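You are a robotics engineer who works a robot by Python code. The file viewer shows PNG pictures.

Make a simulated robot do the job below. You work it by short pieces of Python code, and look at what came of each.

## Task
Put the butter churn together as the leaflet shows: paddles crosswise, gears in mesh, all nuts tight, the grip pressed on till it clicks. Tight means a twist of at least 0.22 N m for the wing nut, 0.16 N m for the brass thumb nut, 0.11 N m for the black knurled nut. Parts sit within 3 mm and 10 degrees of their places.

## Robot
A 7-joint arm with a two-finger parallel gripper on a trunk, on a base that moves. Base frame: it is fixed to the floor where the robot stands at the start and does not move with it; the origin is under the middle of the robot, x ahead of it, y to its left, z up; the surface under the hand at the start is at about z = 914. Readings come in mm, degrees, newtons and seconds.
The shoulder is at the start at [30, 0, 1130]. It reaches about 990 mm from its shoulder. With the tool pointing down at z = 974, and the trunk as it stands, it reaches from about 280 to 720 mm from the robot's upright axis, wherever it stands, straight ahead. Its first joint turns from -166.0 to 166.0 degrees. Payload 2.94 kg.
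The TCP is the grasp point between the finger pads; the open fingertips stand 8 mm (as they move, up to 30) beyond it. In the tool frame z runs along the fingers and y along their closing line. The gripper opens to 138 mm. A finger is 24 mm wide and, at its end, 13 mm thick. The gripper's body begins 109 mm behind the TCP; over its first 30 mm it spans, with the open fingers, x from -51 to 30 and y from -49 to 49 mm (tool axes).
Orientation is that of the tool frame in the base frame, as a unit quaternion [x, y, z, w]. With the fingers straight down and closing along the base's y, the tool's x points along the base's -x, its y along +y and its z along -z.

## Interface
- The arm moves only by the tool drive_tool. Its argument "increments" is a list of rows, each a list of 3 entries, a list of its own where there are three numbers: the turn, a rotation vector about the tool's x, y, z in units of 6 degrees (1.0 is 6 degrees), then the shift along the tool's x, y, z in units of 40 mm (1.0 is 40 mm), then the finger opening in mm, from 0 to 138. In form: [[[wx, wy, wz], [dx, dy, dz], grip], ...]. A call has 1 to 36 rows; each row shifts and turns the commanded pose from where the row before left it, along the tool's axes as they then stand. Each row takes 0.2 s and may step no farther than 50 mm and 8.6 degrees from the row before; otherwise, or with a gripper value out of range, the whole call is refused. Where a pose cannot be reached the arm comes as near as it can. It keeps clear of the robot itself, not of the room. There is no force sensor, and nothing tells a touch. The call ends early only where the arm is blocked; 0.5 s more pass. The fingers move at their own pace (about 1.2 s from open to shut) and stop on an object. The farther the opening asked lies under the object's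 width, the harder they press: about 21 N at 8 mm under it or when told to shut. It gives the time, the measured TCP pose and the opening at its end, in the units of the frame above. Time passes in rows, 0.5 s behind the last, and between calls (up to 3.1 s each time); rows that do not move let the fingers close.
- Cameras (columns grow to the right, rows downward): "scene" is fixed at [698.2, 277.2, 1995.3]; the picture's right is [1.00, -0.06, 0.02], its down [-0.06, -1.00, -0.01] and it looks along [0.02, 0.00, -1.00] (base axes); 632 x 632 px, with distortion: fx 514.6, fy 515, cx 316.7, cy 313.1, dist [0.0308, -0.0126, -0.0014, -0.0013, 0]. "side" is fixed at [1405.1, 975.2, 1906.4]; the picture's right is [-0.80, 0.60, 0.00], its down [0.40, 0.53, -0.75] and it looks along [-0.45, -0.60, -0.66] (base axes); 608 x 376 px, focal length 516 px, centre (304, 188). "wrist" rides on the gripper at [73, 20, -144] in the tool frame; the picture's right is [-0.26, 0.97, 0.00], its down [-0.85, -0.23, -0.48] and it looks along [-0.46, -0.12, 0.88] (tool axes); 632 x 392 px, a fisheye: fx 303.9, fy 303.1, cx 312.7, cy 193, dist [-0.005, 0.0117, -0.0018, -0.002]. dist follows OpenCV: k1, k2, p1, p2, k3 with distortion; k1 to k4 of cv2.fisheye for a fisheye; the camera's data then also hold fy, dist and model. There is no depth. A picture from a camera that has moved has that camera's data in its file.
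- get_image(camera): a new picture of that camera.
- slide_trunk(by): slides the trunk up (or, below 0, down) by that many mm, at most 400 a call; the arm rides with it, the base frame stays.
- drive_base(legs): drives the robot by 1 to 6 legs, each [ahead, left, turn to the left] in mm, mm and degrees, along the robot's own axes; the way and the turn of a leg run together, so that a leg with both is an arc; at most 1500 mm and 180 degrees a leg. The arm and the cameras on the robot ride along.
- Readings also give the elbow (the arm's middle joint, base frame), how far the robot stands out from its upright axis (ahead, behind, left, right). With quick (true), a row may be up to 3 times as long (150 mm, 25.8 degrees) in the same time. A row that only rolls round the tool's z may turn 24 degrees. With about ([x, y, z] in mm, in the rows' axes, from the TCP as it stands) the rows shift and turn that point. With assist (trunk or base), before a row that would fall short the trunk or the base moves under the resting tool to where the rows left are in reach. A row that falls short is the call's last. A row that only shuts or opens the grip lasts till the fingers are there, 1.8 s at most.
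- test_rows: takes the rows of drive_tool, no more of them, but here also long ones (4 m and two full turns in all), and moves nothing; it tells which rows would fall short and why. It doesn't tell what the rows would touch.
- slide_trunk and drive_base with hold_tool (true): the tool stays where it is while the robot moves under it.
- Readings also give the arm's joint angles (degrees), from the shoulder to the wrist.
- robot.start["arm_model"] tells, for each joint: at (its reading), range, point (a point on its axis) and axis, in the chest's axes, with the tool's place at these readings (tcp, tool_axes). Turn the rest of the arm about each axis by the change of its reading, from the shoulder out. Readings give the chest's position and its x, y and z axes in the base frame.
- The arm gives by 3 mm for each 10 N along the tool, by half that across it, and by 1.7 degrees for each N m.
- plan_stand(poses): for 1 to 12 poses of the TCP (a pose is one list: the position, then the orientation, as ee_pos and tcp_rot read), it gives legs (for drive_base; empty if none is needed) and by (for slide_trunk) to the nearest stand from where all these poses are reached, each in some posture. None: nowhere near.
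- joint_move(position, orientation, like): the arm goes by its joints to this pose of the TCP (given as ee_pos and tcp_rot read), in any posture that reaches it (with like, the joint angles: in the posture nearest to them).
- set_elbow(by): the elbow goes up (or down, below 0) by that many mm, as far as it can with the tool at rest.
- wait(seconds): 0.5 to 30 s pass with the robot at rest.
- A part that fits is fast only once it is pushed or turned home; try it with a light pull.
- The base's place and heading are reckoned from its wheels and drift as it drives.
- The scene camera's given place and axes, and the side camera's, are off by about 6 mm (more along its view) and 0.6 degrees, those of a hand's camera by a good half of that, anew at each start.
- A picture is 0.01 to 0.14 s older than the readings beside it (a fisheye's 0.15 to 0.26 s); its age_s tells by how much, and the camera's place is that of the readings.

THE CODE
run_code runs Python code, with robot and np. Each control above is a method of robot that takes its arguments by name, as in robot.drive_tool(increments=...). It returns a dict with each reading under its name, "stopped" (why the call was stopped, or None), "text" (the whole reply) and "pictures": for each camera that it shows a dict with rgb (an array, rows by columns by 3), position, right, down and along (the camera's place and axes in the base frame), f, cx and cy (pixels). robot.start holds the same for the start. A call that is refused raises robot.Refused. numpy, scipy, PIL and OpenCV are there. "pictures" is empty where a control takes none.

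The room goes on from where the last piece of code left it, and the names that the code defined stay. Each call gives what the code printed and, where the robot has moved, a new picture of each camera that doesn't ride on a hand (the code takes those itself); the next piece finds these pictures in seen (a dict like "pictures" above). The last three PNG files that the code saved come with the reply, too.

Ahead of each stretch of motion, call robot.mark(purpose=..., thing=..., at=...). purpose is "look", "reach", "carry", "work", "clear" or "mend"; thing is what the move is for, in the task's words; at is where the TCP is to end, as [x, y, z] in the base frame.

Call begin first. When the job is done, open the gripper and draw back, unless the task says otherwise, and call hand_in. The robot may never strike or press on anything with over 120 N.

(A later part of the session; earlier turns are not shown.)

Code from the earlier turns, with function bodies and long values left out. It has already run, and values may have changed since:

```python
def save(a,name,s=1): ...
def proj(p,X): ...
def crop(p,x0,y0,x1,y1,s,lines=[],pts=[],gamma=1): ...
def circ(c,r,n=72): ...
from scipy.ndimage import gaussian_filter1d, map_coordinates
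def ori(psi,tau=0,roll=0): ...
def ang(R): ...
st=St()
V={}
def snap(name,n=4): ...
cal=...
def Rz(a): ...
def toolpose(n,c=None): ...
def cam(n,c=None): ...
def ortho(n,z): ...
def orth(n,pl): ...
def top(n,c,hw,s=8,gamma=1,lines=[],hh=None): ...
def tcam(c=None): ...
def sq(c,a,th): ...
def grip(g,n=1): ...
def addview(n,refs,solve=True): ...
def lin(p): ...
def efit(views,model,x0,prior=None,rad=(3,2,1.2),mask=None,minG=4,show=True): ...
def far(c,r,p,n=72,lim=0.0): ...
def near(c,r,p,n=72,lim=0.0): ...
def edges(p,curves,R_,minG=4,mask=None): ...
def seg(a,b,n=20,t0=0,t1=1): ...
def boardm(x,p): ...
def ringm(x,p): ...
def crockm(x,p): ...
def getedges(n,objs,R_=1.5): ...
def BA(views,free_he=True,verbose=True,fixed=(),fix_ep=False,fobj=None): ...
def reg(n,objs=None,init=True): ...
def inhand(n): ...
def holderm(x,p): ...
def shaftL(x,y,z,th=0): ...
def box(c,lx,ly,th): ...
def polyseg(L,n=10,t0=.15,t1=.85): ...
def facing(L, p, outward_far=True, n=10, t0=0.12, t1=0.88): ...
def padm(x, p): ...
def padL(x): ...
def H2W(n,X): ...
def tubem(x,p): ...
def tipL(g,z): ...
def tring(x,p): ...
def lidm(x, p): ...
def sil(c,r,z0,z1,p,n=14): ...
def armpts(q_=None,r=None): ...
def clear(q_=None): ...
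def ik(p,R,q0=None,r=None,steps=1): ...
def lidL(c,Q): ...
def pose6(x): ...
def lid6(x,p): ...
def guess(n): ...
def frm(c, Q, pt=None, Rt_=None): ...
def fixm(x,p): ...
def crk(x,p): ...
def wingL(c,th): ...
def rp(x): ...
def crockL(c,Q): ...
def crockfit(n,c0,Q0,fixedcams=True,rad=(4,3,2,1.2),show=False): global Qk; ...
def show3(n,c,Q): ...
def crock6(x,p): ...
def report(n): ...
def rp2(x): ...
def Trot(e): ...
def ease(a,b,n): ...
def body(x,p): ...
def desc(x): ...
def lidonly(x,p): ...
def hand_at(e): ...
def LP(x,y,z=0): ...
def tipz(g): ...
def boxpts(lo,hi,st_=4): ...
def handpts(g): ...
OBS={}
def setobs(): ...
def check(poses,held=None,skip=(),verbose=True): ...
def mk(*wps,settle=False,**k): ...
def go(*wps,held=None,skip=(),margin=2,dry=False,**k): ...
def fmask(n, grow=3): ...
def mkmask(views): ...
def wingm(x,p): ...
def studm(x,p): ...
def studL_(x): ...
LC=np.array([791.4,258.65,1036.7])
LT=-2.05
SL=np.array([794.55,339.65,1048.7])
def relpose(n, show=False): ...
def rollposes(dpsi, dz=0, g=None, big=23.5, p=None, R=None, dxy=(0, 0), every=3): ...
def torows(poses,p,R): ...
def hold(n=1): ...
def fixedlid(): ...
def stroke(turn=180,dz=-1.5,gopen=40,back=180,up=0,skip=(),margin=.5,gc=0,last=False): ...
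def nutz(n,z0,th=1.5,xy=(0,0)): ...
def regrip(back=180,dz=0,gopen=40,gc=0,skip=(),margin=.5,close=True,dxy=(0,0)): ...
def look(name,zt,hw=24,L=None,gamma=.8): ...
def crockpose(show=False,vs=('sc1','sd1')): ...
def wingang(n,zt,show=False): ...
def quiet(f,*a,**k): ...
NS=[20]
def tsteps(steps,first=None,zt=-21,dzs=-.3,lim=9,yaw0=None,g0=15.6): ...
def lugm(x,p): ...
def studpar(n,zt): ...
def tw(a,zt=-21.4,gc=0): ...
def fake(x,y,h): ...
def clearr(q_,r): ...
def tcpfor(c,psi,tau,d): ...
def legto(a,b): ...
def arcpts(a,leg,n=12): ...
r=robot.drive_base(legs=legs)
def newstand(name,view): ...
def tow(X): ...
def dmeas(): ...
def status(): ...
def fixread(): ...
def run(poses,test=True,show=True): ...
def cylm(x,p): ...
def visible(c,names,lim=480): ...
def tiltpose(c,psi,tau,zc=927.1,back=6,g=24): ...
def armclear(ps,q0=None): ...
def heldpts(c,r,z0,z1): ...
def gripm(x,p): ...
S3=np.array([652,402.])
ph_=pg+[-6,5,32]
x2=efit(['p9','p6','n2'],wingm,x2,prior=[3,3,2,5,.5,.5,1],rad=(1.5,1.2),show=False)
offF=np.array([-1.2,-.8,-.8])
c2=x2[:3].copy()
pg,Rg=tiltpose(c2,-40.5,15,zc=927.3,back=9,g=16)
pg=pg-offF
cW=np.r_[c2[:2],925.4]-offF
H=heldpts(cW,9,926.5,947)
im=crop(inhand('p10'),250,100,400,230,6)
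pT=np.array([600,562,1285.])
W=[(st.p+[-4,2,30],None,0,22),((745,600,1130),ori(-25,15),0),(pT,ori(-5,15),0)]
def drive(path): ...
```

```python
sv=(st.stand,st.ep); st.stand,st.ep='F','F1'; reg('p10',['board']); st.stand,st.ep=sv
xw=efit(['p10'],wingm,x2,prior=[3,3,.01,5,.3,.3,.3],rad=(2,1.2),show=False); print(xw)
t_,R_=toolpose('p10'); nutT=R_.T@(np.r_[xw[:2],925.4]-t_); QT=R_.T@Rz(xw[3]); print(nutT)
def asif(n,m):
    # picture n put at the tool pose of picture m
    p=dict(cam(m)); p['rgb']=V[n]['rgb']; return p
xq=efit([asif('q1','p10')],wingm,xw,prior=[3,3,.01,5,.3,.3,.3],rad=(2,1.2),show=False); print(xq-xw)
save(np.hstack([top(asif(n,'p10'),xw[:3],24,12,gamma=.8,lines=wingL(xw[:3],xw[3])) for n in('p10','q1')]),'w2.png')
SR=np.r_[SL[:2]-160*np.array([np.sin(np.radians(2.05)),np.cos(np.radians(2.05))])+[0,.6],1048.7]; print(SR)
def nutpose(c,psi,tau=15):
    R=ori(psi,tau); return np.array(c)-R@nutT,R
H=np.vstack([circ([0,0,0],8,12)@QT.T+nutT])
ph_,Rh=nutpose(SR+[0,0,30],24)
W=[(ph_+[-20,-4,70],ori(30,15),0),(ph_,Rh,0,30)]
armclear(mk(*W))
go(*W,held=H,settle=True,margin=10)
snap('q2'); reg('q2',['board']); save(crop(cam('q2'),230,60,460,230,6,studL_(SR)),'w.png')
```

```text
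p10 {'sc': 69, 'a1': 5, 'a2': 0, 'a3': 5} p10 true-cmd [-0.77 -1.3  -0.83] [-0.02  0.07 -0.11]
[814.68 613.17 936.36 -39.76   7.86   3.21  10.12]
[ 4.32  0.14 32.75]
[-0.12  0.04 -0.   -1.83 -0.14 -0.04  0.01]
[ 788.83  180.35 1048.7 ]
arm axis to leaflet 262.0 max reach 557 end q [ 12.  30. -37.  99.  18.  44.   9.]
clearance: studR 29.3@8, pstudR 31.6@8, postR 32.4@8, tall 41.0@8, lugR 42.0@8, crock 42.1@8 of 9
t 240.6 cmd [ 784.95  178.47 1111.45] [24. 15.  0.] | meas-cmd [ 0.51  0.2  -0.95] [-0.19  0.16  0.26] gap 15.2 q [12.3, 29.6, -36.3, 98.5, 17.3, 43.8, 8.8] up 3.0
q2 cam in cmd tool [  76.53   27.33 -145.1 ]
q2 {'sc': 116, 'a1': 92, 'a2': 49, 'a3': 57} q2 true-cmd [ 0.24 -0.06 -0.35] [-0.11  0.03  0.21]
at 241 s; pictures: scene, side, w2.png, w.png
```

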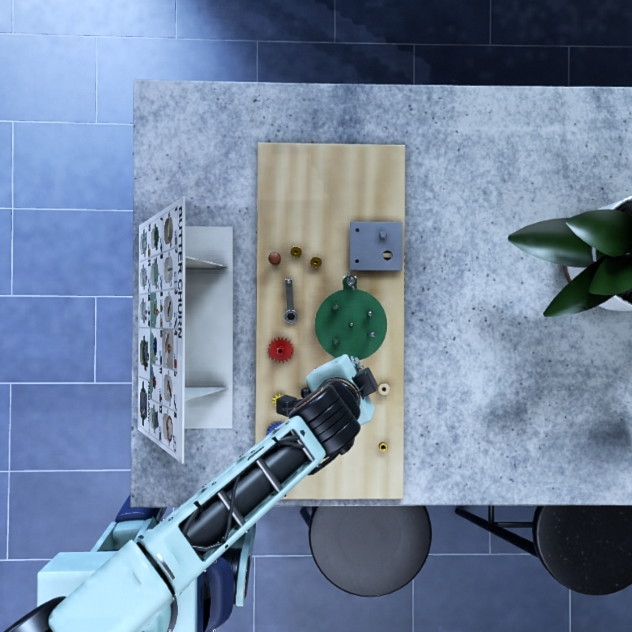

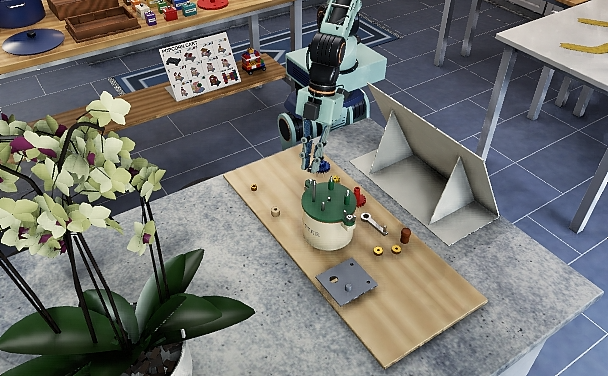

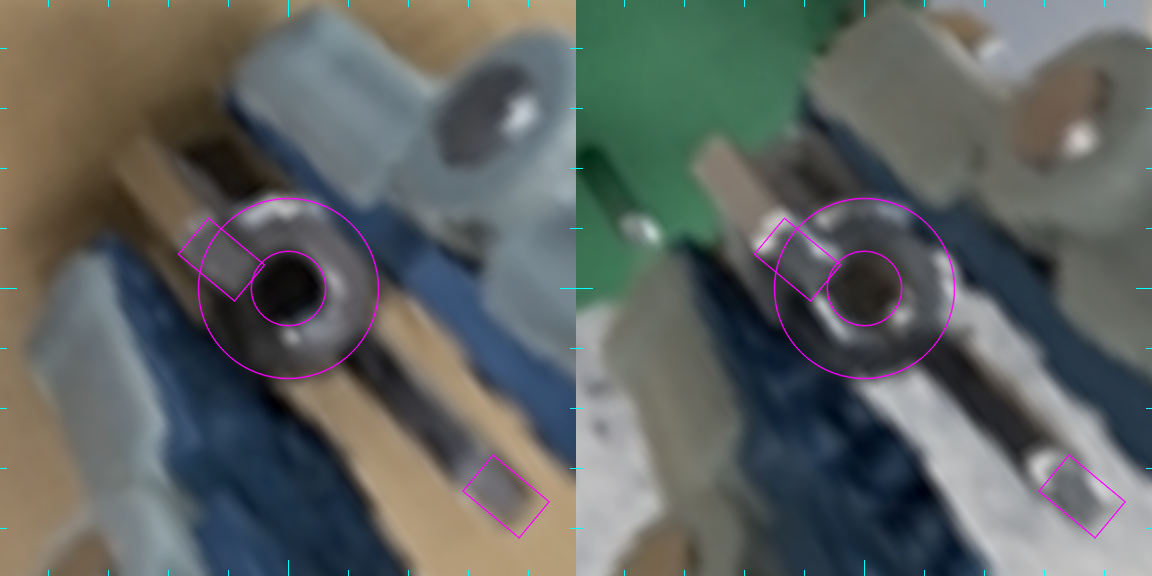

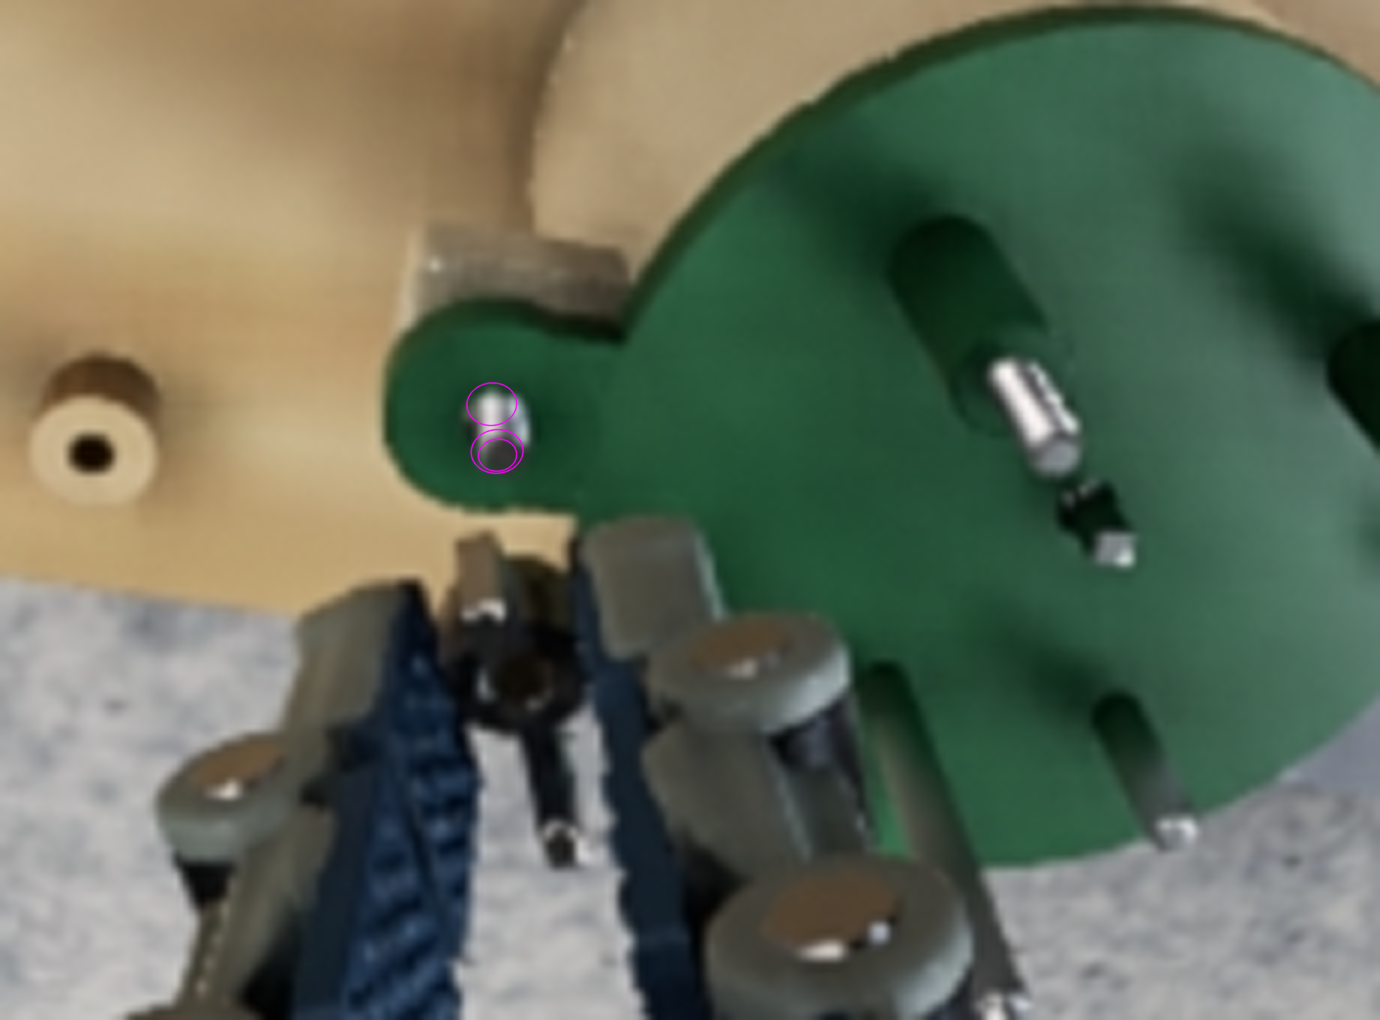

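```python
xs=efit(['q2'],studm,SR,prior=[2,2,.02],rad=(1.5,1.2)); 
xl=efit(['q2','q1','o1'],lid6,[791.5,260.1,1038.2,-1.7,.2,-1.3],prior=[5,5,5,5,5,5],mask=mkmask(['q2','q1','o1']),show=False); print(xl); c_,Q_=pose6(xl); print('lug R',c_+Q_@[0,-80,0],'lug L',c_+Q_@[0,80,0])
save(np.hstack([top(n,xs,9,28,gamma=.8,lines=studL_(xs)) for n in('q2','q1','o1')]),'w.png')
```

```text
v0 c0 n8 med -0.59 mad 0.59;  v0 c1 n8 med 0.03 mad 0.16;  v0 c2 n13 med -0.07 mad 0.25;
fit [ 788.76  181.25 1048.7 ] +- [0.14 0.09 0.02]
[ 791.74  260.39 1038.12   -1.67    0.32   -1.37]
lug R [ 789.42  180.45 1040.03] lug L [ 794.07  340.34 1036.21]
at 241 s; pictures: w.png
```

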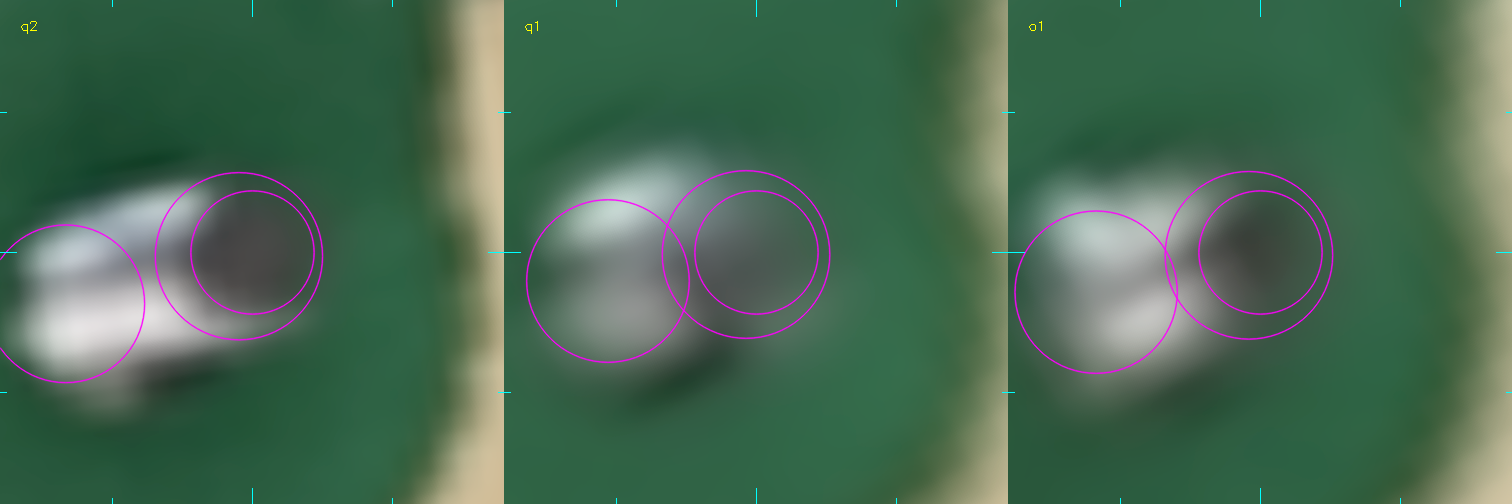

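```python
SR=np.array([788.75,181.1,1048.7]); LC=np.array([791.7,260.3,1037.]); LT=-1.8; setobs(); OBS['wingL']=(794.5,341,17.5,1058)
off=np.array([.2,-.05,-.4])
def np_(z): p,R=nutpose(np.r_[SR[:2],z]-off,24); return (p,R,0)
run([np_(z) for z in(1071,1060,1053,1050,1048,1046,1044,1042.5,1042.5)])
snap('q3'); reg('q3',['board']); t_,R_=toolpose('q3'); print('nut base',t_+R_@nutT)
save(np.hstack([top(asif(n,'p10'),xw[:3],24,12,gamma=.8,lines=wingL(xw[:3],xw[3])) for n in('q2','q3')]),'w2.png')
```

```text
t 242.6 cmd [ 784.68  179.27 1075.65] [24. 15.  0.] | meas-cmd [ 1.08 -0.3  -0.85] [-0.17  0.03  0.28] gap 15.2 q [13.9, 32.4, -34.2, 100.4, 19.4, 39.2, 7.5] up 3.0
q3 cam in cmd tool [  75.51   26.68 -144.2 ]
q3 {'sc': 97, 'a1': 82, 'a2': 48, 'a3': 49} q3 true-cmd [ 0.52 -0.21  0.54] [-0.1  -0.02  0.27]
nut base [ 789.07  180.9  1043.44]
at 243 s; pictures: scene, side, w2.png
```

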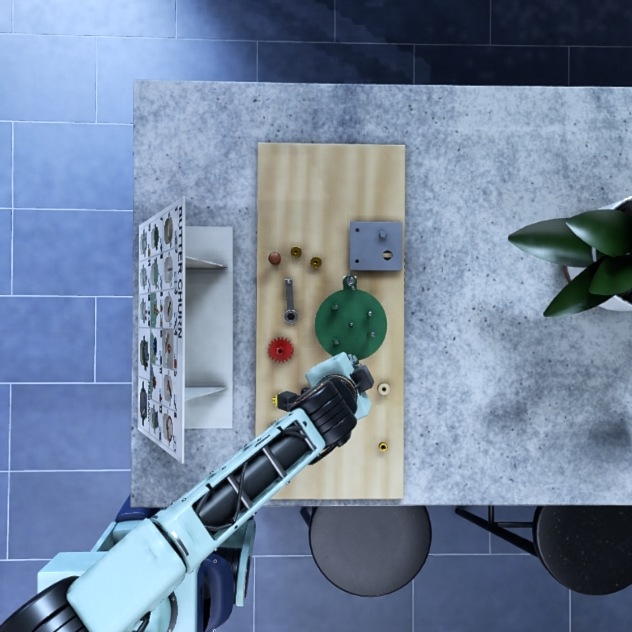

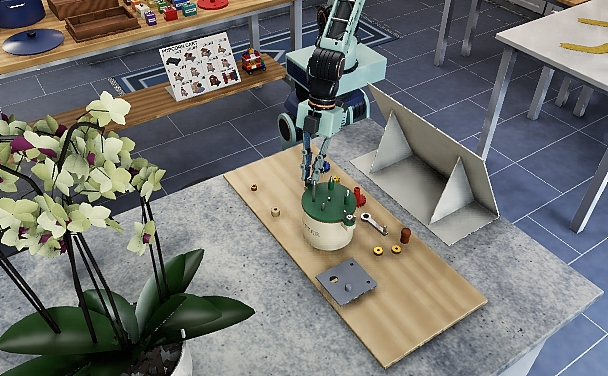

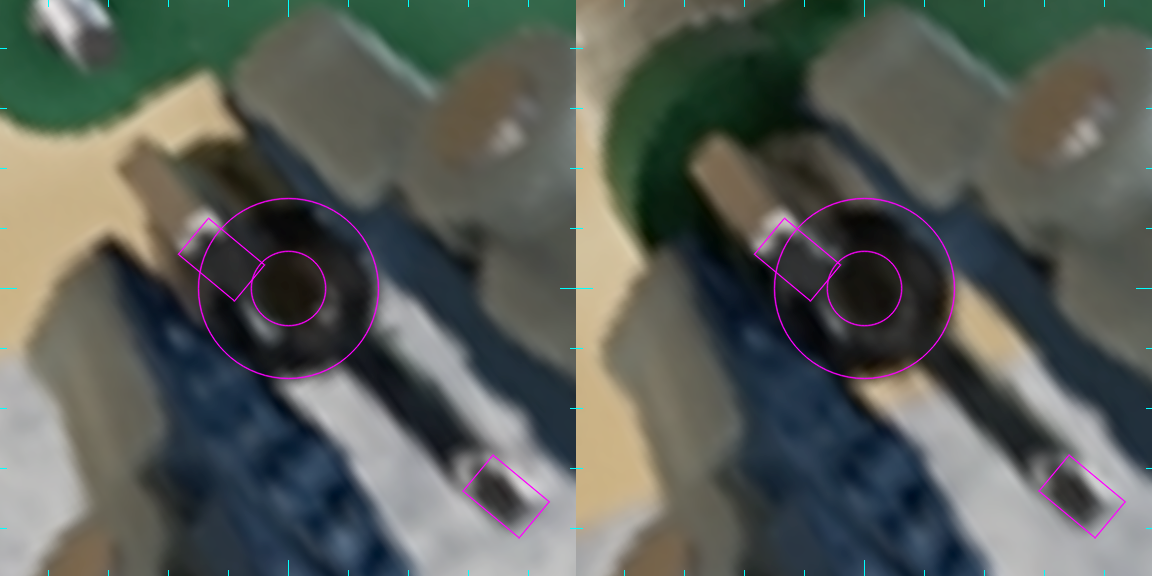

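```python
robot.mark(purpose='work',thing='wing nut',at=[*SR[:2],1068])
grip(40)
pv=np.r_[SR[:2]-[.3,-.1],1072.6]; p0=st.p.copy()
ps=[((p0+pv)/2+[0,0,.5],ori(26,7.5),40),(pv,ori(28,0),40)]
ps+=rollposes(157,0,40,p=pv,R=ori(28,0)); ps+=[ps[-1]]*2
assert check(ps,None,('crock','lugR'))>3
run(ps)
im=look('q4',-21); print(wingang('q4',-21)); reg('q4',['board']); nutz('q4',-21); save(im,'w.png',1.5)
```

```text
t 243.4 cmd [ 784.68  179.27 1075.65] [24. 15.  0.] | meas-cmd [ 0.98 -0.4  -0.85] [-0.19  0.16  0.26] gap 40.4 q [13.9, 32.4, -34.2, 100.4, 19.4, 39.2, 7.5] up 3.0
clearance: postR 4.1@3, pstudR 8.1@3, studR 15.9@3, tall 17.2@7, shaft 35.7@8, short 54.7@9 of 11
t 245.7 cmd [ 788.45  181.2  1072.6 ] [-175.   -0.    0.] | meas-cmd [ 0.41 -0.92  0.1 ] [-0.34 -0.02  0.23] gap 40.0 q [45.7, 37.8, 4.7, 83.2, -3.7, 59.4, -138.3] up 3.0
q4 cam in cmd tool [  66.94   13.38 -144.6 ]
14.0
q4 {'sc': 37, 'a1': 17, 'a2': 6, 'a3': 9} q4 true-cmd [ 0.4  -1.47  0.39] [-0.35 -0.09 -0.64]
q4 [ -0.    -0.4  -20.22   7.42   3.37]
at 246 s; pictures: scene, side, w.png
```

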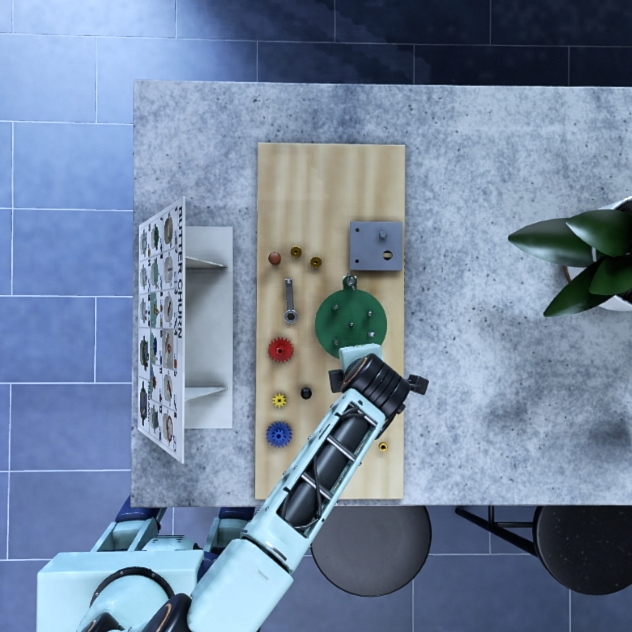

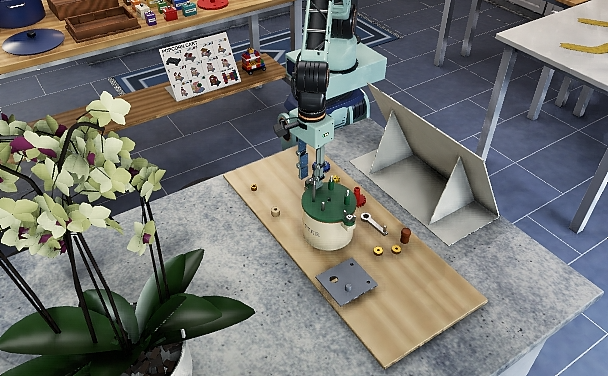

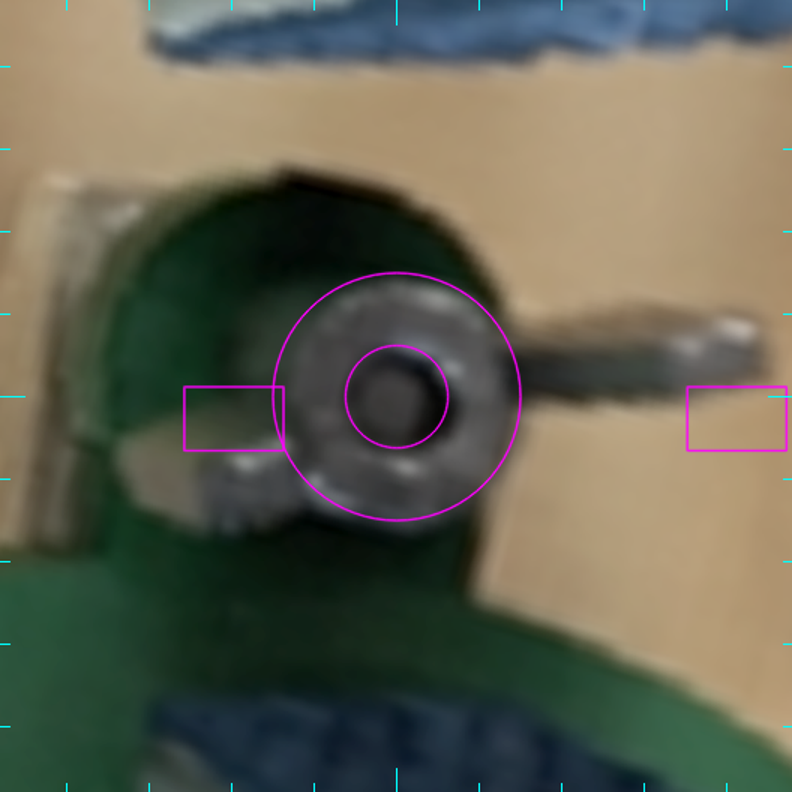

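```python
def report(zt=-21,tilt=False):
    NS[0]+=1; n='n%d'%NS[0]; im=quiet(look,n,zt); quiet(fixedlid); a,b=dmeas(); r=st.last
    x=efit(['sc1','sd1'],lid6,XL[0],prior=[5,5,2,5,.3,2],show=False); XL[0]=x
    print(n,'psi %.0f'%ang(st.R)[0],'wing',wingang(n,zt),'gap',r['finger_gap'],'lid',x,'meas-cmd',a,b,'j7',r['joint angles'][6]); return im
XL=[xl.copy()]
ps=[(st.p.copy(),st.R.copy(),0)]+rollposes(-295,-1.4,0,every=4); run(ps+[ps[-1]],show=False)
i1=report(); save(i1,'w.png'); print(clear())
```

```text
n41 psi -110 wing 21.0 gap 14.2 lid [ 791.74  259.9  1037.12   -1.85    0.49   -1.6 ] meas-cmd [-0.69 -0.02 -0.7 ] [0.03 0.16 0.12] j7 125.0
[220. 254. 254. 295.]
at 250 s; pictures: scene, side, w.png
```

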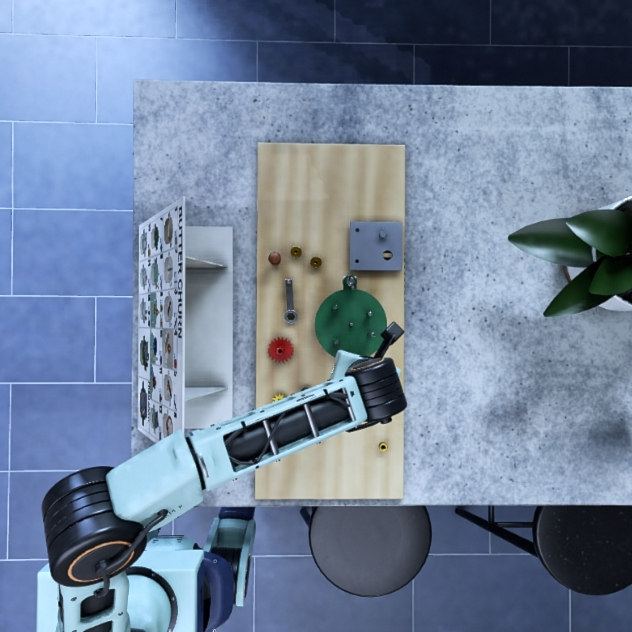

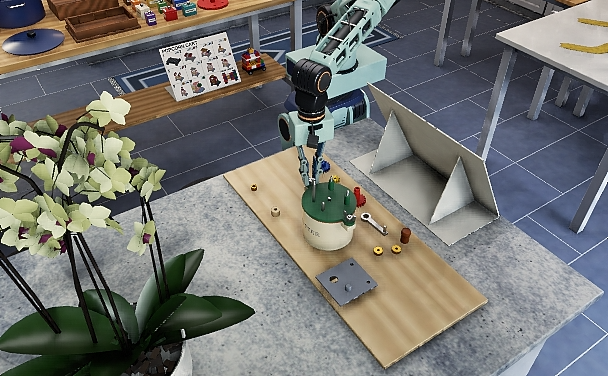

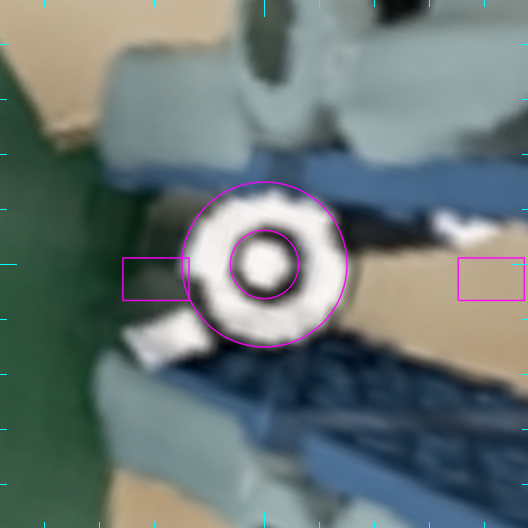

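```python
def strokes(k,dz=-.45,turn=180,zt=-21,g0=14.2,skip=('crock','lugR','lugL','wingL','wingR'),**kw):
    ims=[]
    for i in range(k):
        a=quiet(regrip,back=turn,skip=skip,**kw); b=rollposes(-turn,dz,0,p=a[-1][0],R=a[-1][1],every=9); y0=XL[0][3]
        run(a+b,show=False); ims.append(report(zt))
        if st.last['finger_gap']>g0+1.8 or abs(XL[0][3]-y0)>1.5: print('resists'); break
    save(np.hstack(ims),'w.png')
strokes(3,gopen=39)
```

```text
n42 psi -110 wing 21.5 gap 14.2 lid [ 791.7   259.78 1036.88   -2.17    0.66   -1.06] meas-cmd [ 1.21 -0.02 -1.35] [-0.07  0.09 -0.04] j7 125.1
n43 psi -110 wing 21.5 gap 14.2 lid [ 791.31  259.92 1036.62   -2.38    0.46   -1.33] meas-cmd [ 1.21  0.18 -1.4 ] [ 0.09  0.07 -0.13] j7 125.0
n44 psi -110 wing 21.5 gap 14.2 lid [ 791.1   259.9  1036.35   -2.81    0.47   -0.75] meas-cmd [-0.79 -1.02 -0.85] [0.22 0.29 0.12] j7 125.1
at 266 s; pictures: scene, side, w.png
```

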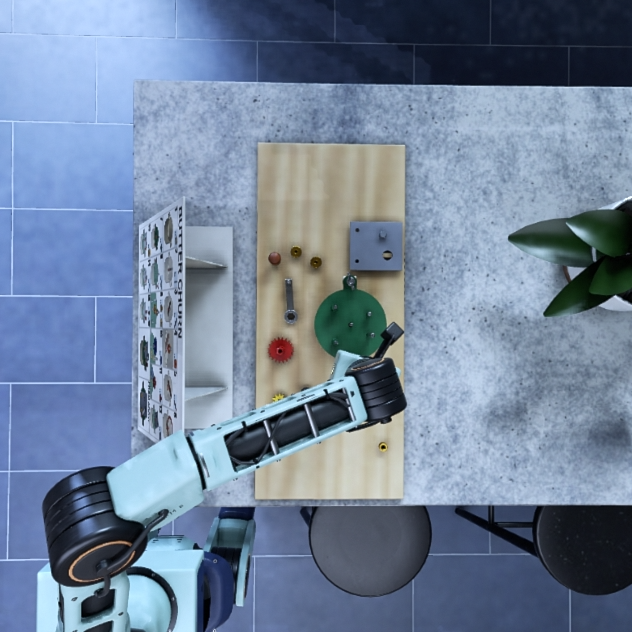

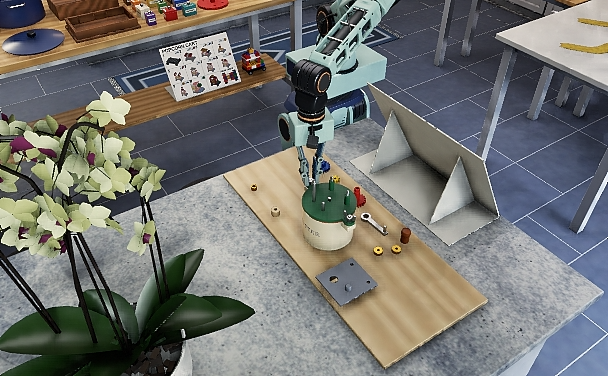

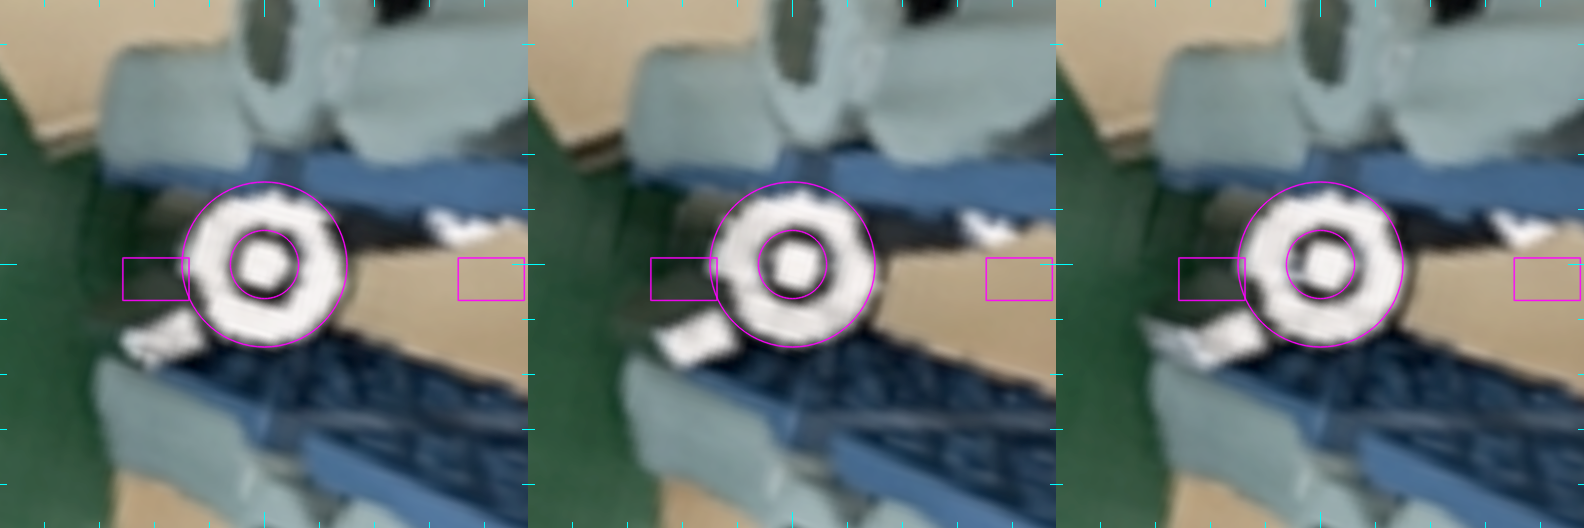

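```python
strokes(2,gopen=39); print(st.p)
```

```text
n45 psi -110 wing 22.0 gap 14.2 lid [ 791.09  259.9  1036.15   -2.7     0.55   -0.54] meas-cmd [-0.79 -1.02 -0.9 ] [-0.25 -0.04  0.03] j7 125.2
n46 psi -110 wing 22.5 gap 14.2 lid [ 791.2   259.76 1036.05   -2.64    0.59   -0.49] meas-cmd [ 1.51  0.08 -0.75] [ 0.19  0.13 -0.2 ] j7 124.7
[ 788.45  181.2  1068.95]
at 278 s; pictures: scene, side, w.png
```

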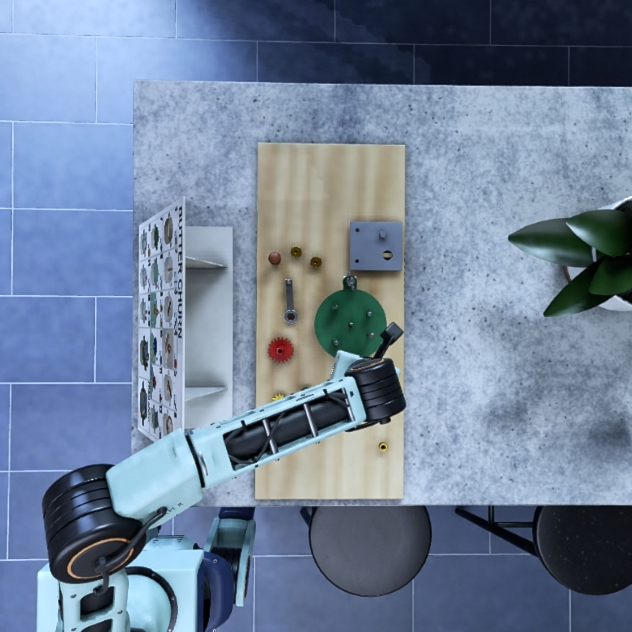

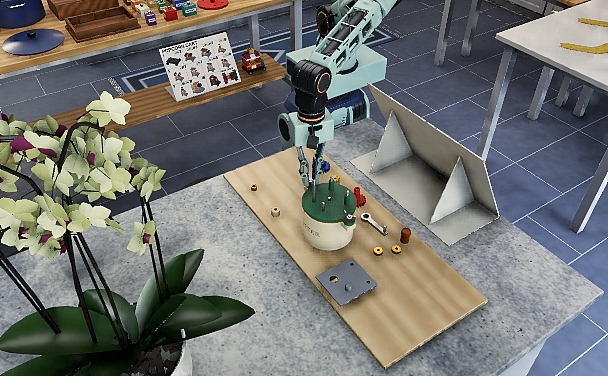

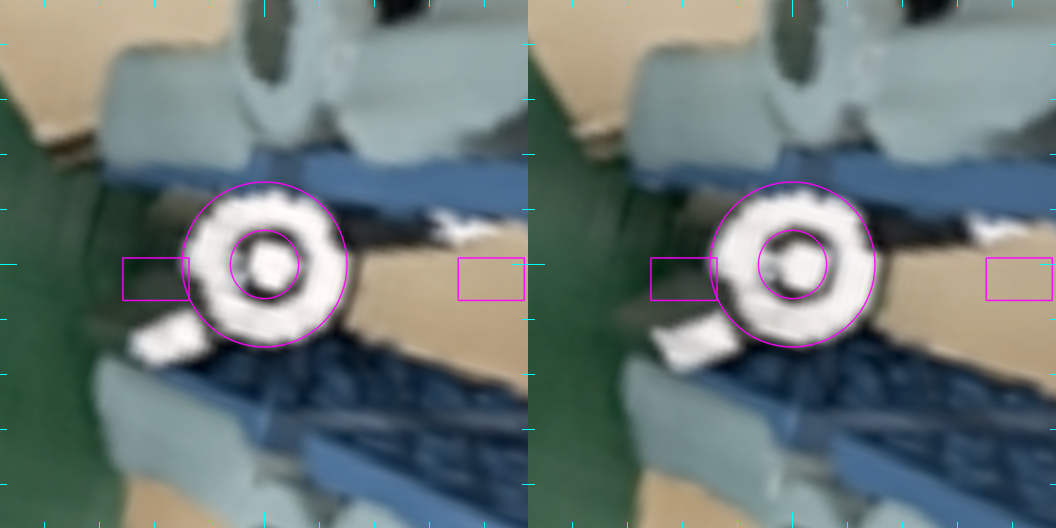

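```python
def steps(ss,first=None,dzs=-.15,zt=-21,g0=14.2,dg=.5,dyaw=1.2):
    ims=[]; pre=first or []; y0=XL[0][3]; hit=False
    for s in ss:
        p,R=(pre[-1][0],pre[-1][1]) if pre else (st.p,st.R)
        b=rollposes(-s,dzs*s/60 if s>40 else 0,0,p=p,R=R); run(pre+b,show=False); pre=[]
        ims.append(report(zt))
        if st.last['finger_gap']>g0+dg or abs(XL[0][3]-y0)>dyaw: print('resists'); hit=True; break
    save(np.hstack(ims),'w.png'); return hit
SK=('crock','lugR','lugL','wingL','wingR')
hit=steps([90,45,45],regrip(back=180,gopen=39,skip=SK))
```

```text
clearance: postR 4.5@7, pstudR 8.5@7, studR 15.4@7, tall 17.6@3, shaft 34.4@4, short 55.1@4 of 8
n47 psi -20 wing 24.0 gap 14.2 lid [ 791.2   259.71 1035.98   -2.67    0.72   -0.24] meas-cmd [ 1.41 -0.12 -0.82] [ 0.11 -0.02  0.37] j7 43.8
n48 psi -65 wing 22.5 gap 14.2 lid [ 791.24  259.69 1035.97   -2.48    0.78   -0.33] meas-cmd [ 1.41 -0.12 -0.81] [0.09 0.35 0.14] j7 83.7
n49 psi -110 wing 22.5 gap 14.4 lid [ 791.24  259.66 1035.94   -2.78    0.83   -0.12] meas-cmd [ 1.31 -0.12 -0.8 ] [0.   0.   0.28] j7 124.8
at 291 s; pictures: scene, side, w.png
```

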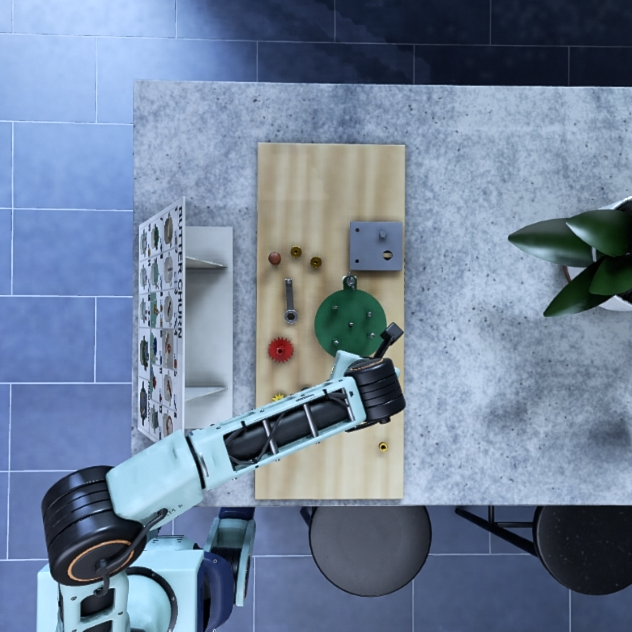

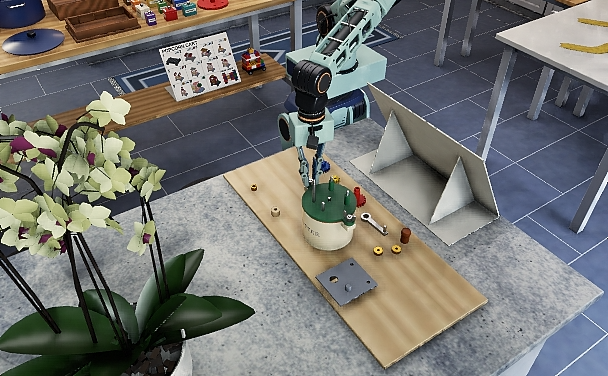

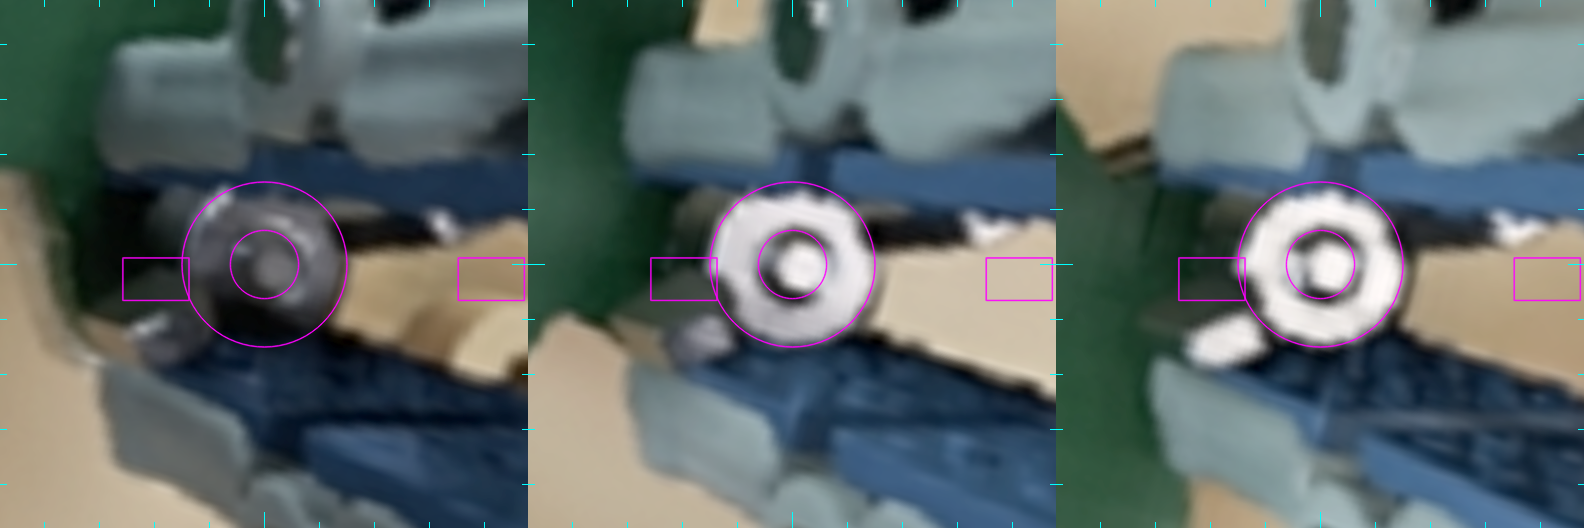

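```python
hit=steps([20,18],dg=1.0)
```

```text
n50 psi -130 wing 22.5 gap 14.4 lid [ 791.19  259.67 1035.85   -2.72    0.7    -0.11] meas-cmd [ 1.21 -0.02 -0.8 ] [-0.05  0.1   0.23] j7 142.8
n51 psi -148 wing 22.5 gap 14.4 lid [ 791.2   259.63 1035.86   -2.62    0.78    0.1 ] meas-cmd [ 1.21 -0.12 -0.8 ] [ 0.14 -0.08  0.37] j7 159.2
at 300 s; pictures: scene, side, w.png
```

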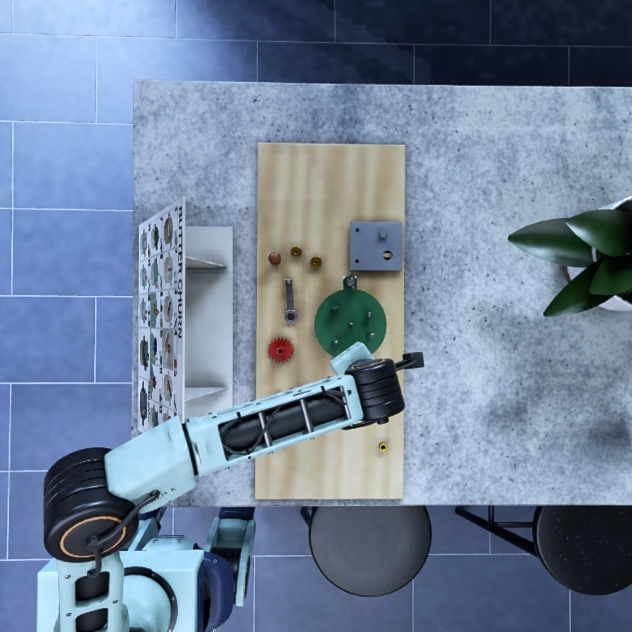

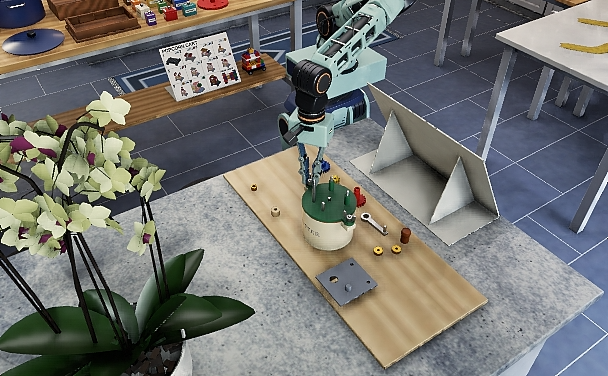

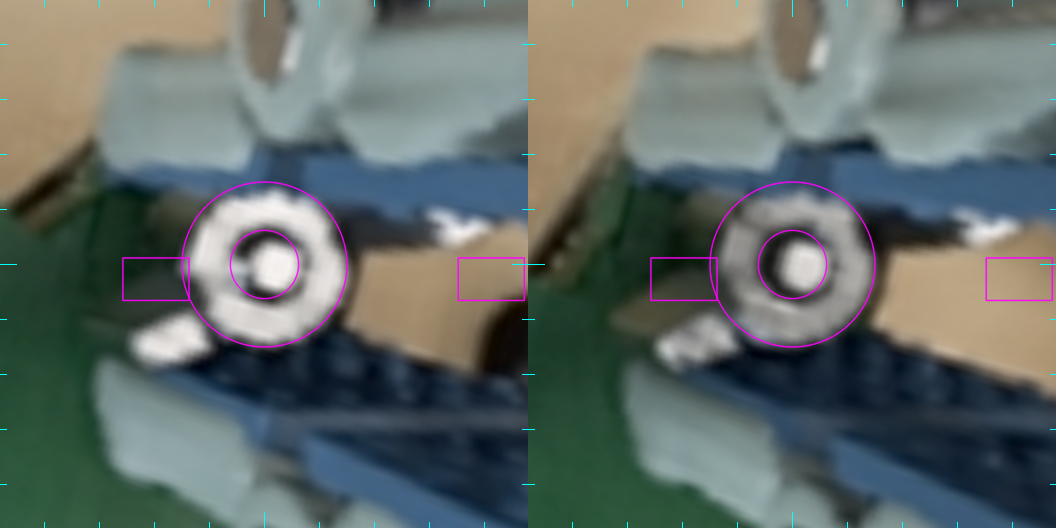

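```python
hit=steps([30,30,30,30,30,30],regrip(back=180,gopen=39,skip=SK),dg=.9)
```

```text
clearance: postR 4.6@8, pstudR 8.6@8, studR 15.4@1, tall 17.6@5, shaft 34.3@8, short 55.1@7 of 8
n52 psi 2 wing 24.0 gap 14.4 lid [ 791.2   259.67 1035.79   -2.45    0.73    0.04] meas-cmd [ 1.71  0.08 -0.7 ] [-0.35  0.11  0.48] j7 24.3
n53 psi -28 wing 24.5 gap 14.7 lid [ 791.25  263.3  1038.9    -3.1     0.66   -0.42] meas-cmd [-1.9   2.47 -1.4 ] [-0.11  0.03  0.53] j7 50.7
n54 psi -58 wing 24.0 gap 14.7 lid [ 790.64  264.85 1038.46   -4.29    0.47   -3.62] meas-cmd [ 0.1   2.18 -1.2 ] [0.01 0.26 0.59] j7 77.5
resists
at 309 s; pictures: scene, side, w.png
```

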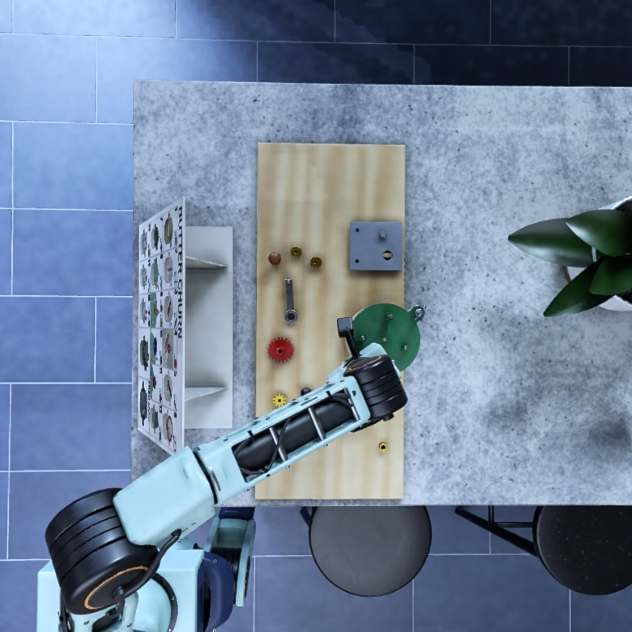

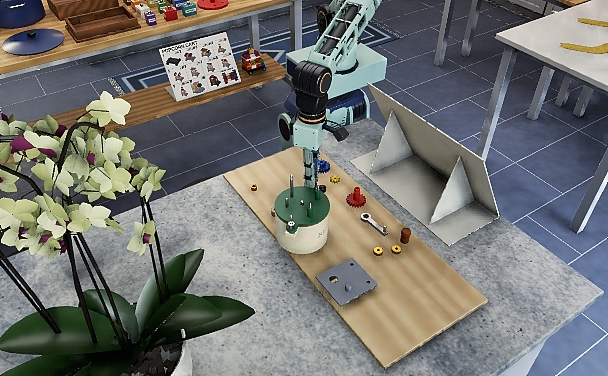

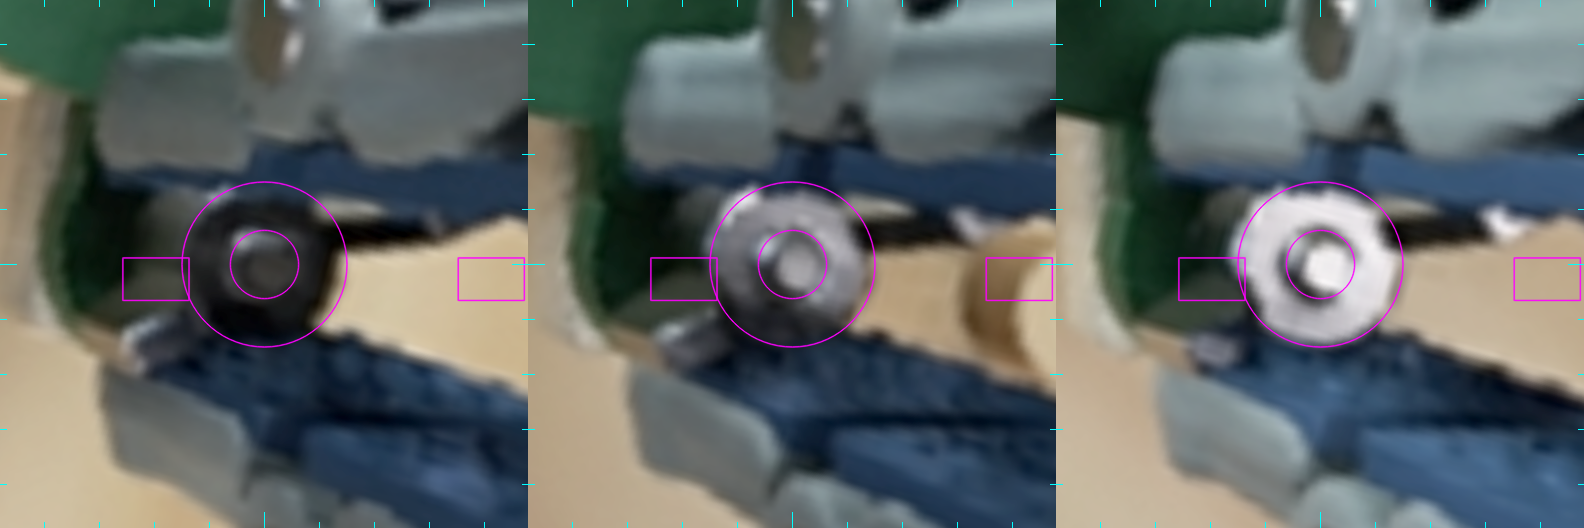

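```python
def findlid(vs=('sc1','sd1'),x0=None,span=70,pivot=None):
    # coarse search on the green area in the scene picture, then an edge fit
    p=cam('sc1'); a=p['rgb'].astype(int); G=((a[...,1]-a[...,0]>25)&(a[...,1]-a[...,2]>5)).astype(np.float32)
    Wd=((a[...,0]-a[...,2]>5)&(a[...,0]>110)).astype(np.float32)
    x0=XL[0] if x0 is None else x0; pv=np.r_[pivot[:2],0]
    u,v=np.meshgrid(np.arange(-95,96,3.),np.arange(-95,96,3.)); P=np.c_[u.ravel(),v.ravel()]
    ins=(np.hypot(*P.T)<68)|((np.abs(P[:,0])<13)&(np.abs(P[:,1])<80))|(np.hypot(P[:,0],np.abs(P[:,1])-80)<13); P=np.c_[P[ins],np.zeros(ins.sum())]; best=[]
    for d in np.arange(-span,span+.1,1.):
        c=Rz(d)@(np.r_[x0[:2],0]-pv)+pv; uv=proj(p,P@Rz(x0[3]+d).T+c+[0,0,1036]); best.append((map_coordinates(G-Wd,[uv[:,1],uv[:,0]],order=1).sum(),d,c))
    s,d,c=max(best,key=lambda t:t[0])
    return efit(list(vs),lid6,[c[0],c[1],1036.2,x0[3]+d,0,0],prior=[5,5,.3,5,.2,.2],show=False,mask=mkmask(list(vs)))
XL[0]=np.array([791.2,259.65,1036.2,-2.6,0,0])
snap('q5'); reg('q5',['board'])
x=findlid(pivot=SR); print(x); c_,Q_=pose6(x)
save(np.hstack([crop(cam('sc1'),310,270,450,410,5,lidL(c_,Q_)),crop(cam('sd1'),245,150,385,290,5,lidL(c_,Q_))]),'w.png')
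save(crop(cam('q5'),0,0,632,392,2,lidL(c_,Q_)),'w2.png')
```

```text
q5 cam in cmd tool [  81.89   17.27 -144.  ]
q5 {'sc': 0, 'a1': 0, 'a2': 0, 'a3': 0} q5 true-cmd [-0.13  0.29  0.04] [0.   0.13 0.32]
[ 852.65  229.59 1035.82  -55.2    -0.17   -0.13]
at 309 s; pictures: w.png, w2.png
```

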